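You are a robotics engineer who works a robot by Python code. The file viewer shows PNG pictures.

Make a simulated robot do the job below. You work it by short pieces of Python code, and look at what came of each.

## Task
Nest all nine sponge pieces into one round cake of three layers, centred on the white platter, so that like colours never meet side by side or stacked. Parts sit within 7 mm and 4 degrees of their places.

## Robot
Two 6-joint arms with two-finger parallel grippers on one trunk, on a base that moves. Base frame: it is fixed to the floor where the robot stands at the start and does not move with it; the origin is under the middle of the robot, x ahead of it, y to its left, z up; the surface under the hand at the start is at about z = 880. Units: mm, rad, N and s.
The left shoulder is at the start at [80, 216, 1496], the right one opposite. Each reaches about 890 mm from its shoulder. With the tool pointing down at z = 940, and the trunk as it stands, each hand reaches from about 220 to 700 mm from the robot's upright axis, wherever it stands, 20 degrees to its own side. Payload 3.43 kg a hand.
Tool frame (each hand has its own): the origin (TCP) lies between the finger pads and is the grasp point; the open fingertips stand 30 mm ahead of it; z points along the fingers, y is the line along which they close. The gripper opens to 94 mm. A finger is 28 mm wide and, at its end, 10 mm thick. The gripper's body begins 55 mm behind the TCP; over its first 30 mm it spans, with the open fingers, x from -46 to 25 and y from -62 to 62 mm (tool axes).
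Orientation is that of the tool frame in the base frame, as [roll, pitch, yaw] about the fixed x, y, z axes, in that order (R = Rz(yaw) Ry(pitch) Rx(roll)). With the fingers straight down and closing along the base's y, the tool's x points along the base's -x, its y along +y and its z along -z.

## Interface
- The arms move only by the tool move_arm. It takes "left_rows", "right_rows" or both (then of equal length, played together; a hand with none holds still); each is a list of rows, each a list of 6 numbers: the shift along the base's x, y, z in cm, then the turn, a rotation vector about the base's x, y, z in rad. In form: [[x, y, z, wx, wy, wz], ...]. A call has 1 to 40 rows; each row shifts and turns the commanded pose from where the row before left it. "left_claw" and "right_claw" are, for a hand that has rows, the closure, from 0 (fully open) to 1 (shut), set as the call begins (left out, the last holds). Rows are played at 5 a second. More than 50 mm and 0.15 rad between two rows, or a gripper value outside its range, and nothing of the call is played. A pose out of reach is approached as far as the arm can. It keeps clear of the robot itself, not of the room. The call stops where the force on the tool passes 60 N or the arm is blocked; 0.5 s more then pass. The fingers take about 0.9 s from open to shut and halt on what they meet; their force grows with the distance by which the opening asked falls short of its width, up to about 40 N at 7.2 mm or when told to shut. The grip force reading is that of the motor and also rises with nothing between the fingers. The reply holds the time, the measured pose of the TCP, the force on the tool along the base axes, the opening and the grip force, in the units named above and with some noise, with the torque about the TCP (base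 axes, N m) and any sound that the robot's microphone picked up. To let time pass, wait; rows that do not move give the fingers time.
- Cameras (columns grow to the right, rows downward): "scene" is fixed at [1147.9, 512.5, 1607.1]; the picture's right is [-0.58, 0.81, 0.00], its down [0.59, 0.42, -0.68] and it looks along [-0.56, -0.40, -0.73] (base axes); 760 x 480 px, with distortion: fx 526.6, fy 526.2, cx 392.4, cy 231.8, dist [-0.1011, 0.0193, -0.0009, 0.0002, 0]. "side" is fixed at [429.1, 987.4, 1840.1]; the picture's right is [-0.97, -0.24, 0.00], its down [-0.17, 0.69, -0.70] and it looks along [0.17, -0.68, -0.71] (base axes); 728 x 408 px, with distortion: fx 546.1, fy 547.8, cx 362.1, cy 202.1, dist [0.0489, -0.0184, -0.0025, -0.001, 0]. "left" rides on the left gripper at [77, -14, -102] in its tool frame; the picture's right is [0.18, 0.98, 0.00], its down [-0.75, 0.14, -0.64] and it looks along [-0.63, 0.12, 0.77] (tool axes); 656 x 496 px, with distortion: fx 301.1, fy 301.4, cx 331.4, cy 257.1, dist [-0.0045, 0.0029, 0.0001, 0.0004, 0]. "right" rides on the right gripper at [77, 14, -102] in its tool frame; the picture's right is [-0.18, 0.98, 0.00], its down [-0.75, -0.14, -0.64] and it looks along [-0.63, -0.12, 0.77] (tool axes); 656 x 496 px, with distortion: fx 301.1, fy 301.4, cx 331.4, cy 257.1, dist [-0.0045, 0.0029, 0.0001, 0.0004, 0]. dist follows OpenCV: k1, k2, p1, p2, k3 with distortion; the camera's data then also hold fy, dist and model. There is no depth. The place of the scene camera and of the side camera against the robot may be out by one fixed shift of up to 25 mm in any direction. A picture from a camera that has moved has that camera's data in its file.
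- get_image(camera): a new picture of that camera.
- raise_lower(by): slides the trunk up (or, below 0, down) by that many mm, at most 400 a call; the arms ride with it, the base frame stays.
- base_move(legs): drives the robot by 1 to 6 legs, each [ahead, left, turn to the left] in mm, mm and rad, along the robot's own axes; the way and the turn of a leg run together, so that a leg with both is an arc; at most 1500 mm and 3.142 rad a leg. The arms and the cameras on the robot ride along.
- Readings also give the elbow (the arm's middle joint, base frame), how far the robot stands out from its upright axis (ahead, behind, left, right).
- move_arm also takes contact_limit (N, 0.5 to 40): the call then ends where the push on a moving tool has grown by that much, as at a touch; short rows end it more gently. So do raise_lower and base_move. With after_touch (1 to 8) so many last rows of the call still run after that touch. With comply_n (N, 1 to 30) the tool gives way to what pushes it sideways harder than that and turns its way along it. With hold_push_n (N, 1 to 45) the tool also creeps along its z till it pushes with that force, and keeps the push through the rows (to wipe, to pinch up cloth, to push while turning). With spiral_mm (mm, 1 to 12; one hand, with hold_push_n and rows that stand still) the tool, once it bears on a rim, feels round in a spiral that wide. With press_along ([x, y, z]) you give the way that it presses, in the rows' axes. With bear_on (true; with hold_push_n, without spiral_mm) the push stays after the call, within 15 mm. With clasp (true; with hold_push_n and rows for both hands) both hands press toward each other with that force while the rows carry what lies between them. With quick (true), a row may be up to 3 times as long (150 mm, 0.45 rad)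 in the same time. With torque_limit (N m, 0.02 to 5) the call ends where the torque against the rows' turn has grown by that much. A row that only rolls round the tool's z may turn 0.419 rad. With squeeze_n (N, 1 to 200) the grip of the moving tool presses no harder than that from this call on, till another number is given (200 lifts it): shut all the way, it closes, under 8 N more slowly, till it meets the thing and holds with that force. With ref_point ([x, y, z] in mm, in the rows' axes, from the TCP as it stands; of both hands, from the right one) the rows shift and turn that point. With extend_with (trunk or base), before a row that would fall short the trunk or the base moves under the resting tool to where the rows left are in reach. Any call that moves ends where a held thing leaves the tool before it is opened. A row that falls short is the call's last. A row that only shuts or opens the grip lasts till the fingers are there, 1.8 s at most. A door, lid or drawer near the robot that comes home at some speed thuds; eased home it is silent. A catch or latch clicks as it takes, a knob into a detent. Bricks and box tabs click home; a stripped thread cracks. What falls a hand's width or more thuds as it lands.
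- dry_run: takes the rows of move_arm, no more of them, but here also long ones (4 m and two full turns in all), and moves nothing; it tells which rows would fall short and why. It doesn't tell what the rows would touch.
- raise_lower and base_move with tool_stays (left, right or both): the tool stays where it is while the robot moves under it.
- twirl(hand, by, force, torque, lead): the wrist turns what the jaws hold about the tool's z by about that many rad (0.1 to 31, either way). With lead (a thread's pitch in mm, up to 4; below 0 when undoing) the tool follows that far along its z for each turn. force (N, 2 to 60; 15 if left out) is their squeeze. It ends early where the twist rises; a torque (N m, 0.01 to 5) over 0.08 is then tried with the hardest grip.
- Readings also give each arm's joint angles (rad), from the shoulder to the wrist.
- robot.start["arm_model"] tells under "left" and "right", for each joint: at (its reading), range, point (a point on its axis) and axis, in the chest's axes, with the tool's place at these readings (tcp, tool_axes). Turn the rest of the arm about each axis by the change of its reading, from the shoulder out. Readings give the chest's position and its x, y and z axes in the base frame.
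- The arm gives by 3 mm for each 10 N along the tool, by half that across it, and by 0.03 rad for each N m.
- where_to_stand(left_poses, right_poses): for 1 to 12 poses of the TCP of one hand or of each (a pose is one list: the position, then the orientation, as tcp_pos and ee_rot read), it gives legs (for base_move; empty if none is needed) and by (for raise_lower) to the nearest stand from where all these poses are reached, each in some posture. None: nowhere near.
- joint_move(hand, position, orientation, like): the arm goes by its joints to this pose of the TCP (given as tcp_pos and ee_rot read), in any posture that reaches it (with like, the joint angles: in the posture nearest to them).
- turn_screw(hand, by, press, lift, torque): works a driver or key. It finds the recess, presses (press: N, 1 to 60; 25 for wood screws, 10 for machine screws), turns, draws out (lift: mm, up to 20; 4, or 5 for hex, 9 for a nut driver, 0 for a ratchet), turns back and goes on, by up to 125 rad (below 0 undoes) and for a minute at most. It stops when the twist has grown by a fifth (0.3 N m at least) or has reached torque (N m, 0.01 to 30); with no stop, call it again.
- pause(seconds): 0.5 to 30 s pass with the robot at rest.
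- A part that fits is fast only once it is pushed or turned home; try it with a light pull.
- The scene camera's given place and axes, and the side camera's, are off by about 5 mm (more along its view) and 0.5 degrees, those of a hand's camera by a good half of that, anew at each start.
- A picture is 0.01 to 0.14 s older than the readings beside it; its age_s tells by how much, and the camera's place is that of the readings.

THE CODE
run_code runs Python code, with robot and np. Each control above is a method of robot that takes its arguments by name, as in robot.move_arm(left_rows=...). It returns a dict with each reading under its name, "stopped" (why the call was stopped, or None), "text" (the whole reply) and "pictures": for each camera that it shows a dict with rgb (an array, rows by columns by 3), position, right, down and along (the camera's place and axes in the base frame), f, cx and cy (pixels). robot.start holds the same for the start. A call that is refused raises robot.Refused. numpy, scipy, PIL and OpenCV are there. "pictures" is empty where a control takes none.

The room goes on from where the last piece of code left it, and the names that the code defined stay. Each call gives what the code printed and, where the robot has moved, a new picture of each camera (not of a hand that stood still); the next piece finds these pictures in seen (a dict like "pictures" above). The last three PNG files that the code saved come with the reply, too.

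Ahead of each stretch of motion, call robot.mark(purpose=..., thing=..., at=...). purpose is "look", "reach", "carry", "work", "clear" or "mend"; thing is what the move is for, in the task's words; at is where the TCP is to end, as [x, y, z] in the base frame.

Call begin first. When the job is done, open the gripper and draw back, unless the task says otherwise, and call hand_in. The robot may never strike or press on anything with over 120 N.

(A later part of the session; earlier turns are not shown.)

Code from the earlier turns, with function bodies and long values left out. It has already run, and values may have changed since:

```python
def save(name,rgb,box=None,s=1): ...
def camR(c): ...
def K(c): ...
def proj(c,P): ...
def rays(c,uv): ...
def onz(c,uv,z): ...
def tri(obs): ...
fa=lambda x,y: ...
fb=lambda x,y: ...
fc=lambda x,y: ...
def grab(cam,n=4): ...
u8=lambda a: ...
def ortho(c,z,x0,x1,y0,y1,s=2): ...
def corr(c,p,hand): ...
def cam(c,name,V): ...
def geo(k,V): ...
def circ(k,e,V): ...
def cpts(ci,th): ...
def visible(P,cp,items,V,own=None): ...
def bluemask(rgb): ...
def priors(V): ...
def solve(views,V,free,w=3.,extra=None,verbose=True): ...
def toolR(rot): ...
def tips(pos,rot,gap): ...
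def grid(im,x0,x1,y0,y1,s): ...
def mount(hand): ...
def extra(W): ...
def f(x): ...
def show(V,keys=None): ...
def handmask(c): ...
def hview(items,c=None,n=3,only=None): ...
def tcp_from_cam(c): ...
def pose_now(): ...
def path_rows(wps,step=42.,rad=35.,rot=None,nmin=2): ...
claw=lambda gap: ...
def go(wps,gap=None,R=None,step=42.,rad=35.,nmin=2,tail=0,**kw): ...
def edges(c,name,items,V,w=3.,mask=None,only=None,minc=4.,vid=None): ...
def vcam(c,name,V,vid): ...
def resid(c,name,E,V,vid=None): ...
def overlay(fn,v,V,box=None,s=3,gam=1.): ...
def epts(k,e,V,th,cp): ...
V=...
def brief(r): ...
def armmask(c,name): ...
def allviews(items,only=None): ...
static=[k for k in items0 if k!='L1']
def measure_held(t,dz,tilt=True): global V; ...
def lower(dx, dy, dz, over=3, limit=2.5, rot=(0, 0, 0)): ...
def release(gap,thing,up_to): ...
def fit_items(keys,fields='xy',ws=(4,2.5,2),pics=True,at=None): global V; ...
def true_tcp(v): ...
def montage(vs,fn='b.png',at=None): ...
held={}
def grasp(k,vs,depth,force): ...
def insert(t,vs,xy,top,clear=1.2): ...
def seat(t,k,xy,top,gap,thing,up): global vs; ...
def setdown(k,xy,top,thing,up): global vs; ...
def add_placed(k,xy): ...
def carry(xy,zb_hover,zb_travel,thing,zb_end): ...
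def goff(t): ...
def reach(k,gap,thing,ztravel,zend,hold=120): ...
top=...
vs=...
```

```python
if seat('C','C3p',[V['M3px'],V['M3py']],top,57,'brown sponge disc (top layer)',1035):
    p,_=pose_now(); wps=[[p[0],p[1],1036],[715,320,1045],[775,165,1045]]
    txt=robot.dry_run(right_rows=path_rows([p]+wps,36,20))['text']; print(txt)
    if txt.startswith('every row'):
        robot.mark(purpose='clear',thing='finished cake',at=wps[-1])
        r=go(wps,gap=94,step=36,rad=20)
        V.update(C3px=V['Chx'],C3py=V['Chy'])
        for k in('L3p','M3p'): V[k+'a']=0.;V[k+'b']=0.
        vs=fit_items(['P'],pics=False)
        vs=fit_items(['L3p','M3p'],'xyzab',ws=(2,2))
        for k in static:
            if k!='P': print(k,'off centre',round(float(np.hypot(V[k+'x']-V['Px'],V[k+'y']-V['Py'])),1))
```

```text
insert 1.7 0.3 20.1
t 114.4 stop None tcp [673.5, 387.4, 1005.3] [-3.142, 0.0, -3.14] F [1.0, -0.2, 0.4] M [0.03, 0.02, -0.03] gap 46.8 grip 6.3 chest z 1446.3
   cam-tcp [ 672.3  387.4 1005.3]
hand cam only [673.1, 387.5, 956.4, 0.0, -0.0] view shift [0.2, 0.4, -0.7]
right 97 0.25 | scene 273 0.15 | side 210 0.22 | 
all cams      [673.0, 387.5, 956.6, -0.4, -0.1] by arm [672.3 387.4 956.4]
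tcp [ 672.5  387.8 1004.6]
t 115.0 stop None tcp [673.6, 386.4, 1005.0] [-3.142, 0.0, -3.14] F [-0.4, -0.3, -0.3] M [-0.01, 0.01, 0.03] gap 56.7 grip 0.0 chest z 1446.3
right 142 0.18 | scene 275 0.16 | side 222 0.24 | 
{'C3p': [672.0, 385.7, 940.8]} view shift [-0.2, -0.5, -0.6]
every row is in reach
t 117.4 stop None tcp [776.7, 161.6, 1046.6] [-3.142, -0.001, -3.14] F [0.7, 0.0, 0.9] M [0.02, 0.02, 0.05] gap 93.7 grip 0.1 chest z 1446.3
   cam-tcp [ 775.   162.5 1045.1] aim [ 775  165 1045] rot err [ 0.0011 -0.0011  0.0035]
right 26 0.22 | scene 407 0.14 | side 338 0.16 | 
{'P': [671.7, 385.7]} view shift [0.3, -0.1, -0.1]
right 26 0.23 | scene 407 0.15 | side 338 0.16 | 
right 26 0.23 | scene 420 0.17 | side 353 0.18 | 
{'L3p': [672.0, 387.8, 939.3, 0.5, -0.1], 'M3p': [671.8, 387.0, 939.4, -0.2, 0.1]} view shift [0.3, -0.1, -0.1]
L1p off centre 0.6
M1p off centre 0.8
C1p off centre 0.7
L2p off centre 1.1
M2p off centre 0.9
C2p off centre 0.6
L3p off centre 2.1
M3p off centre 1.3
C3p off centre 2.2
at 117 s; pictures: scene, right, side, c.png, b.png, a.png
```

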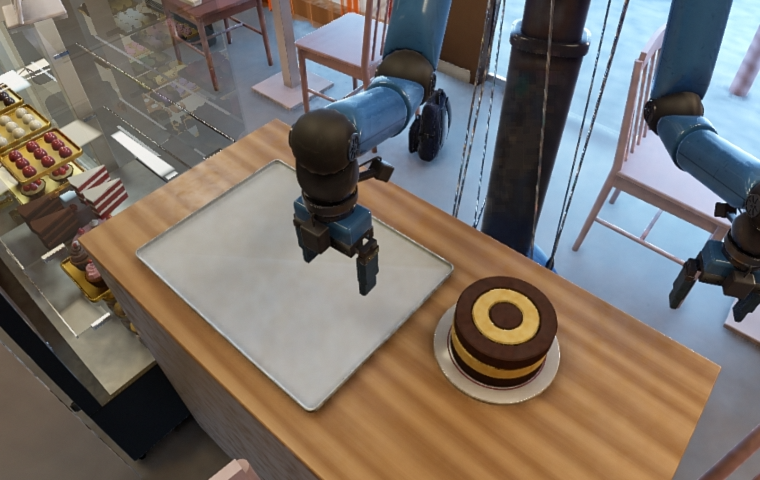

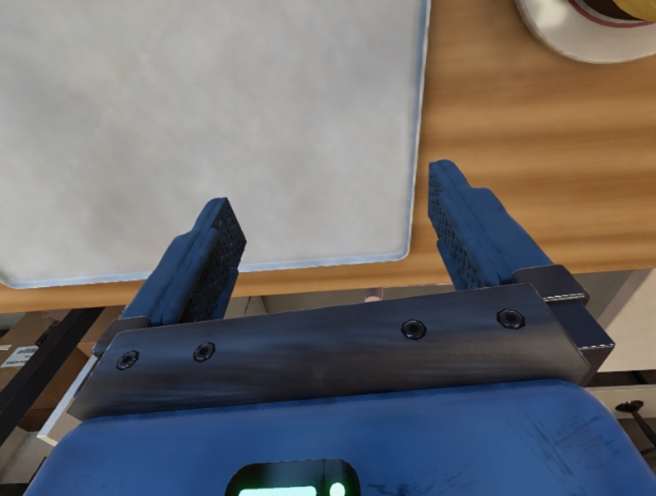

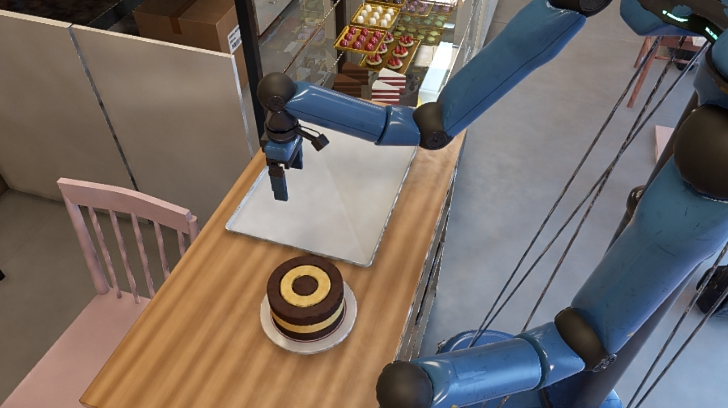

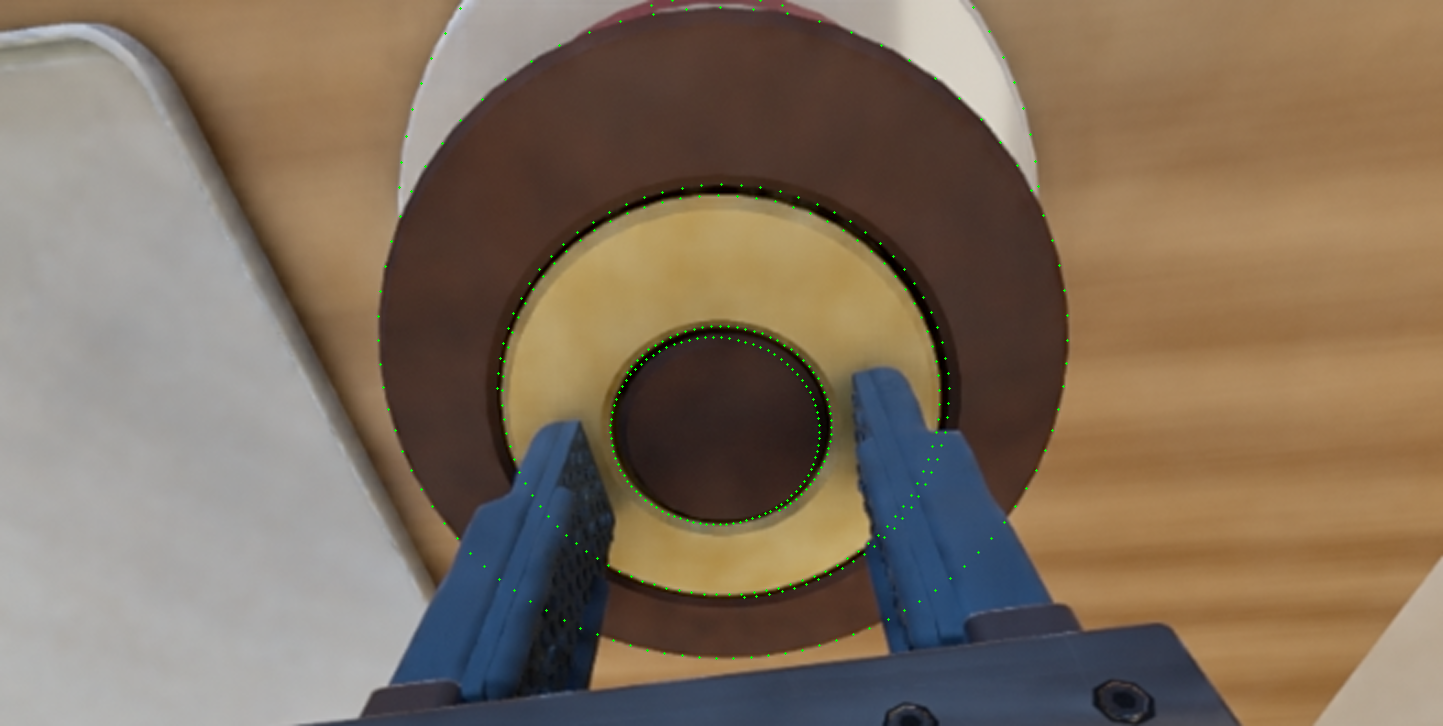

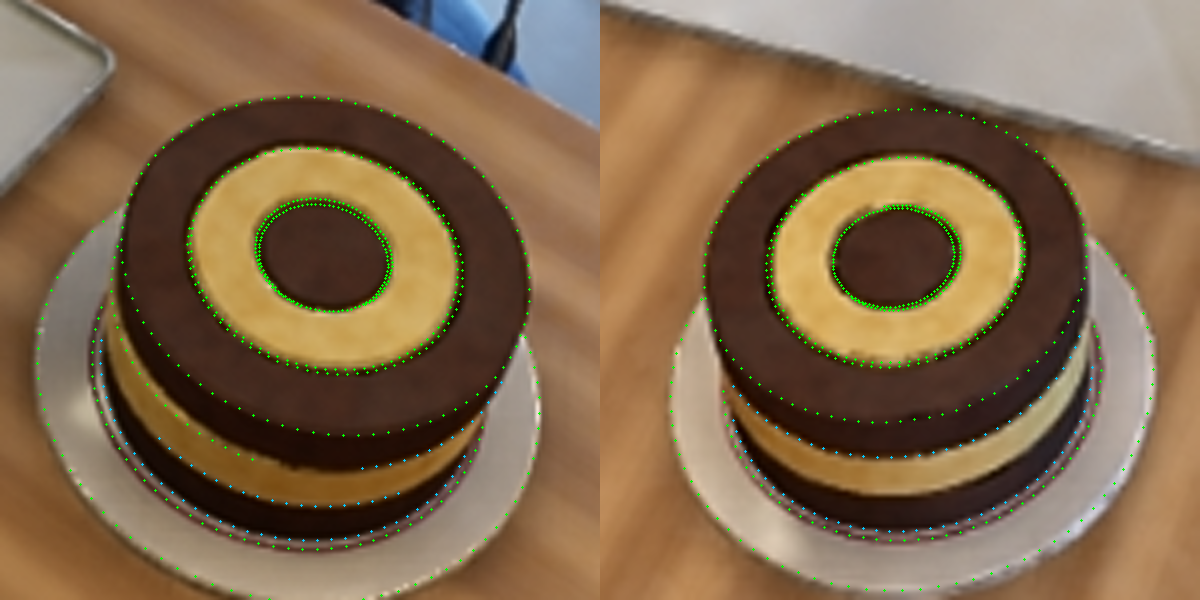

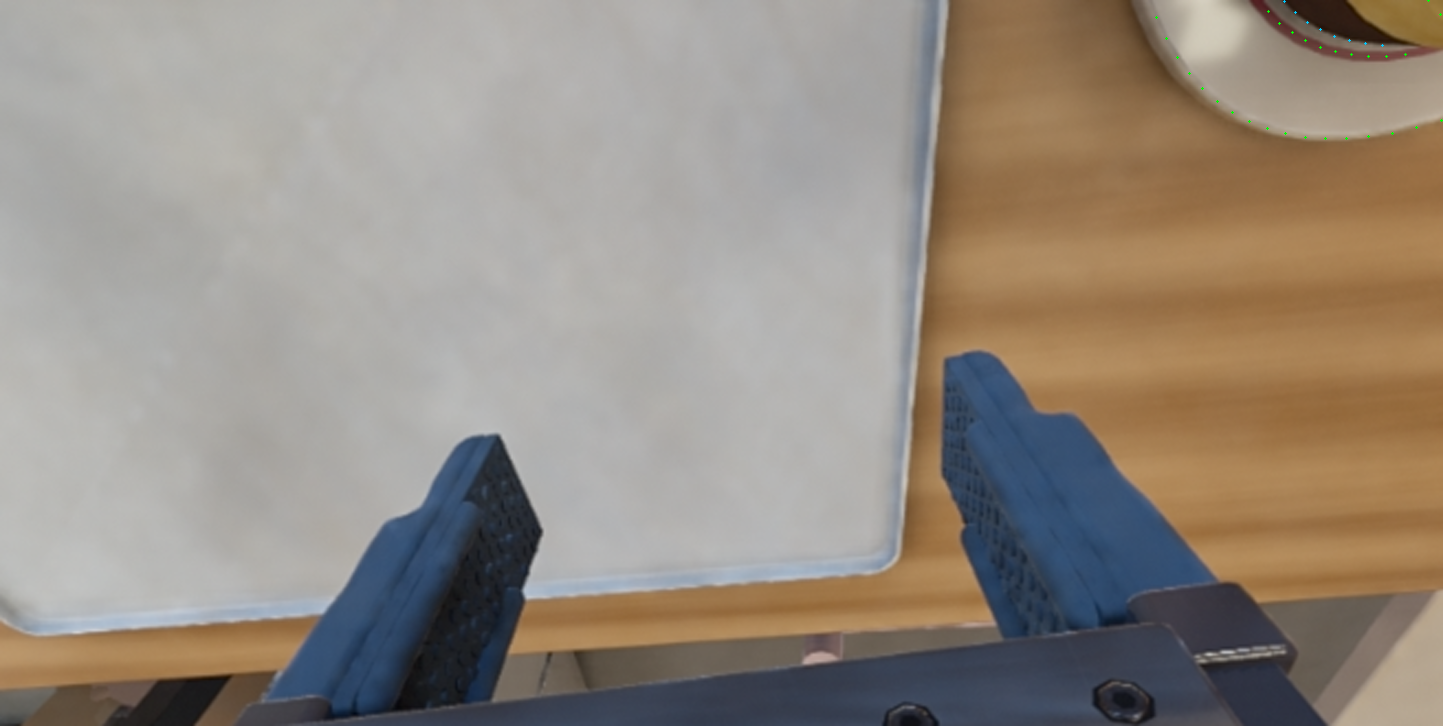

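Request:
hand_in()

```text
Handed in.
```

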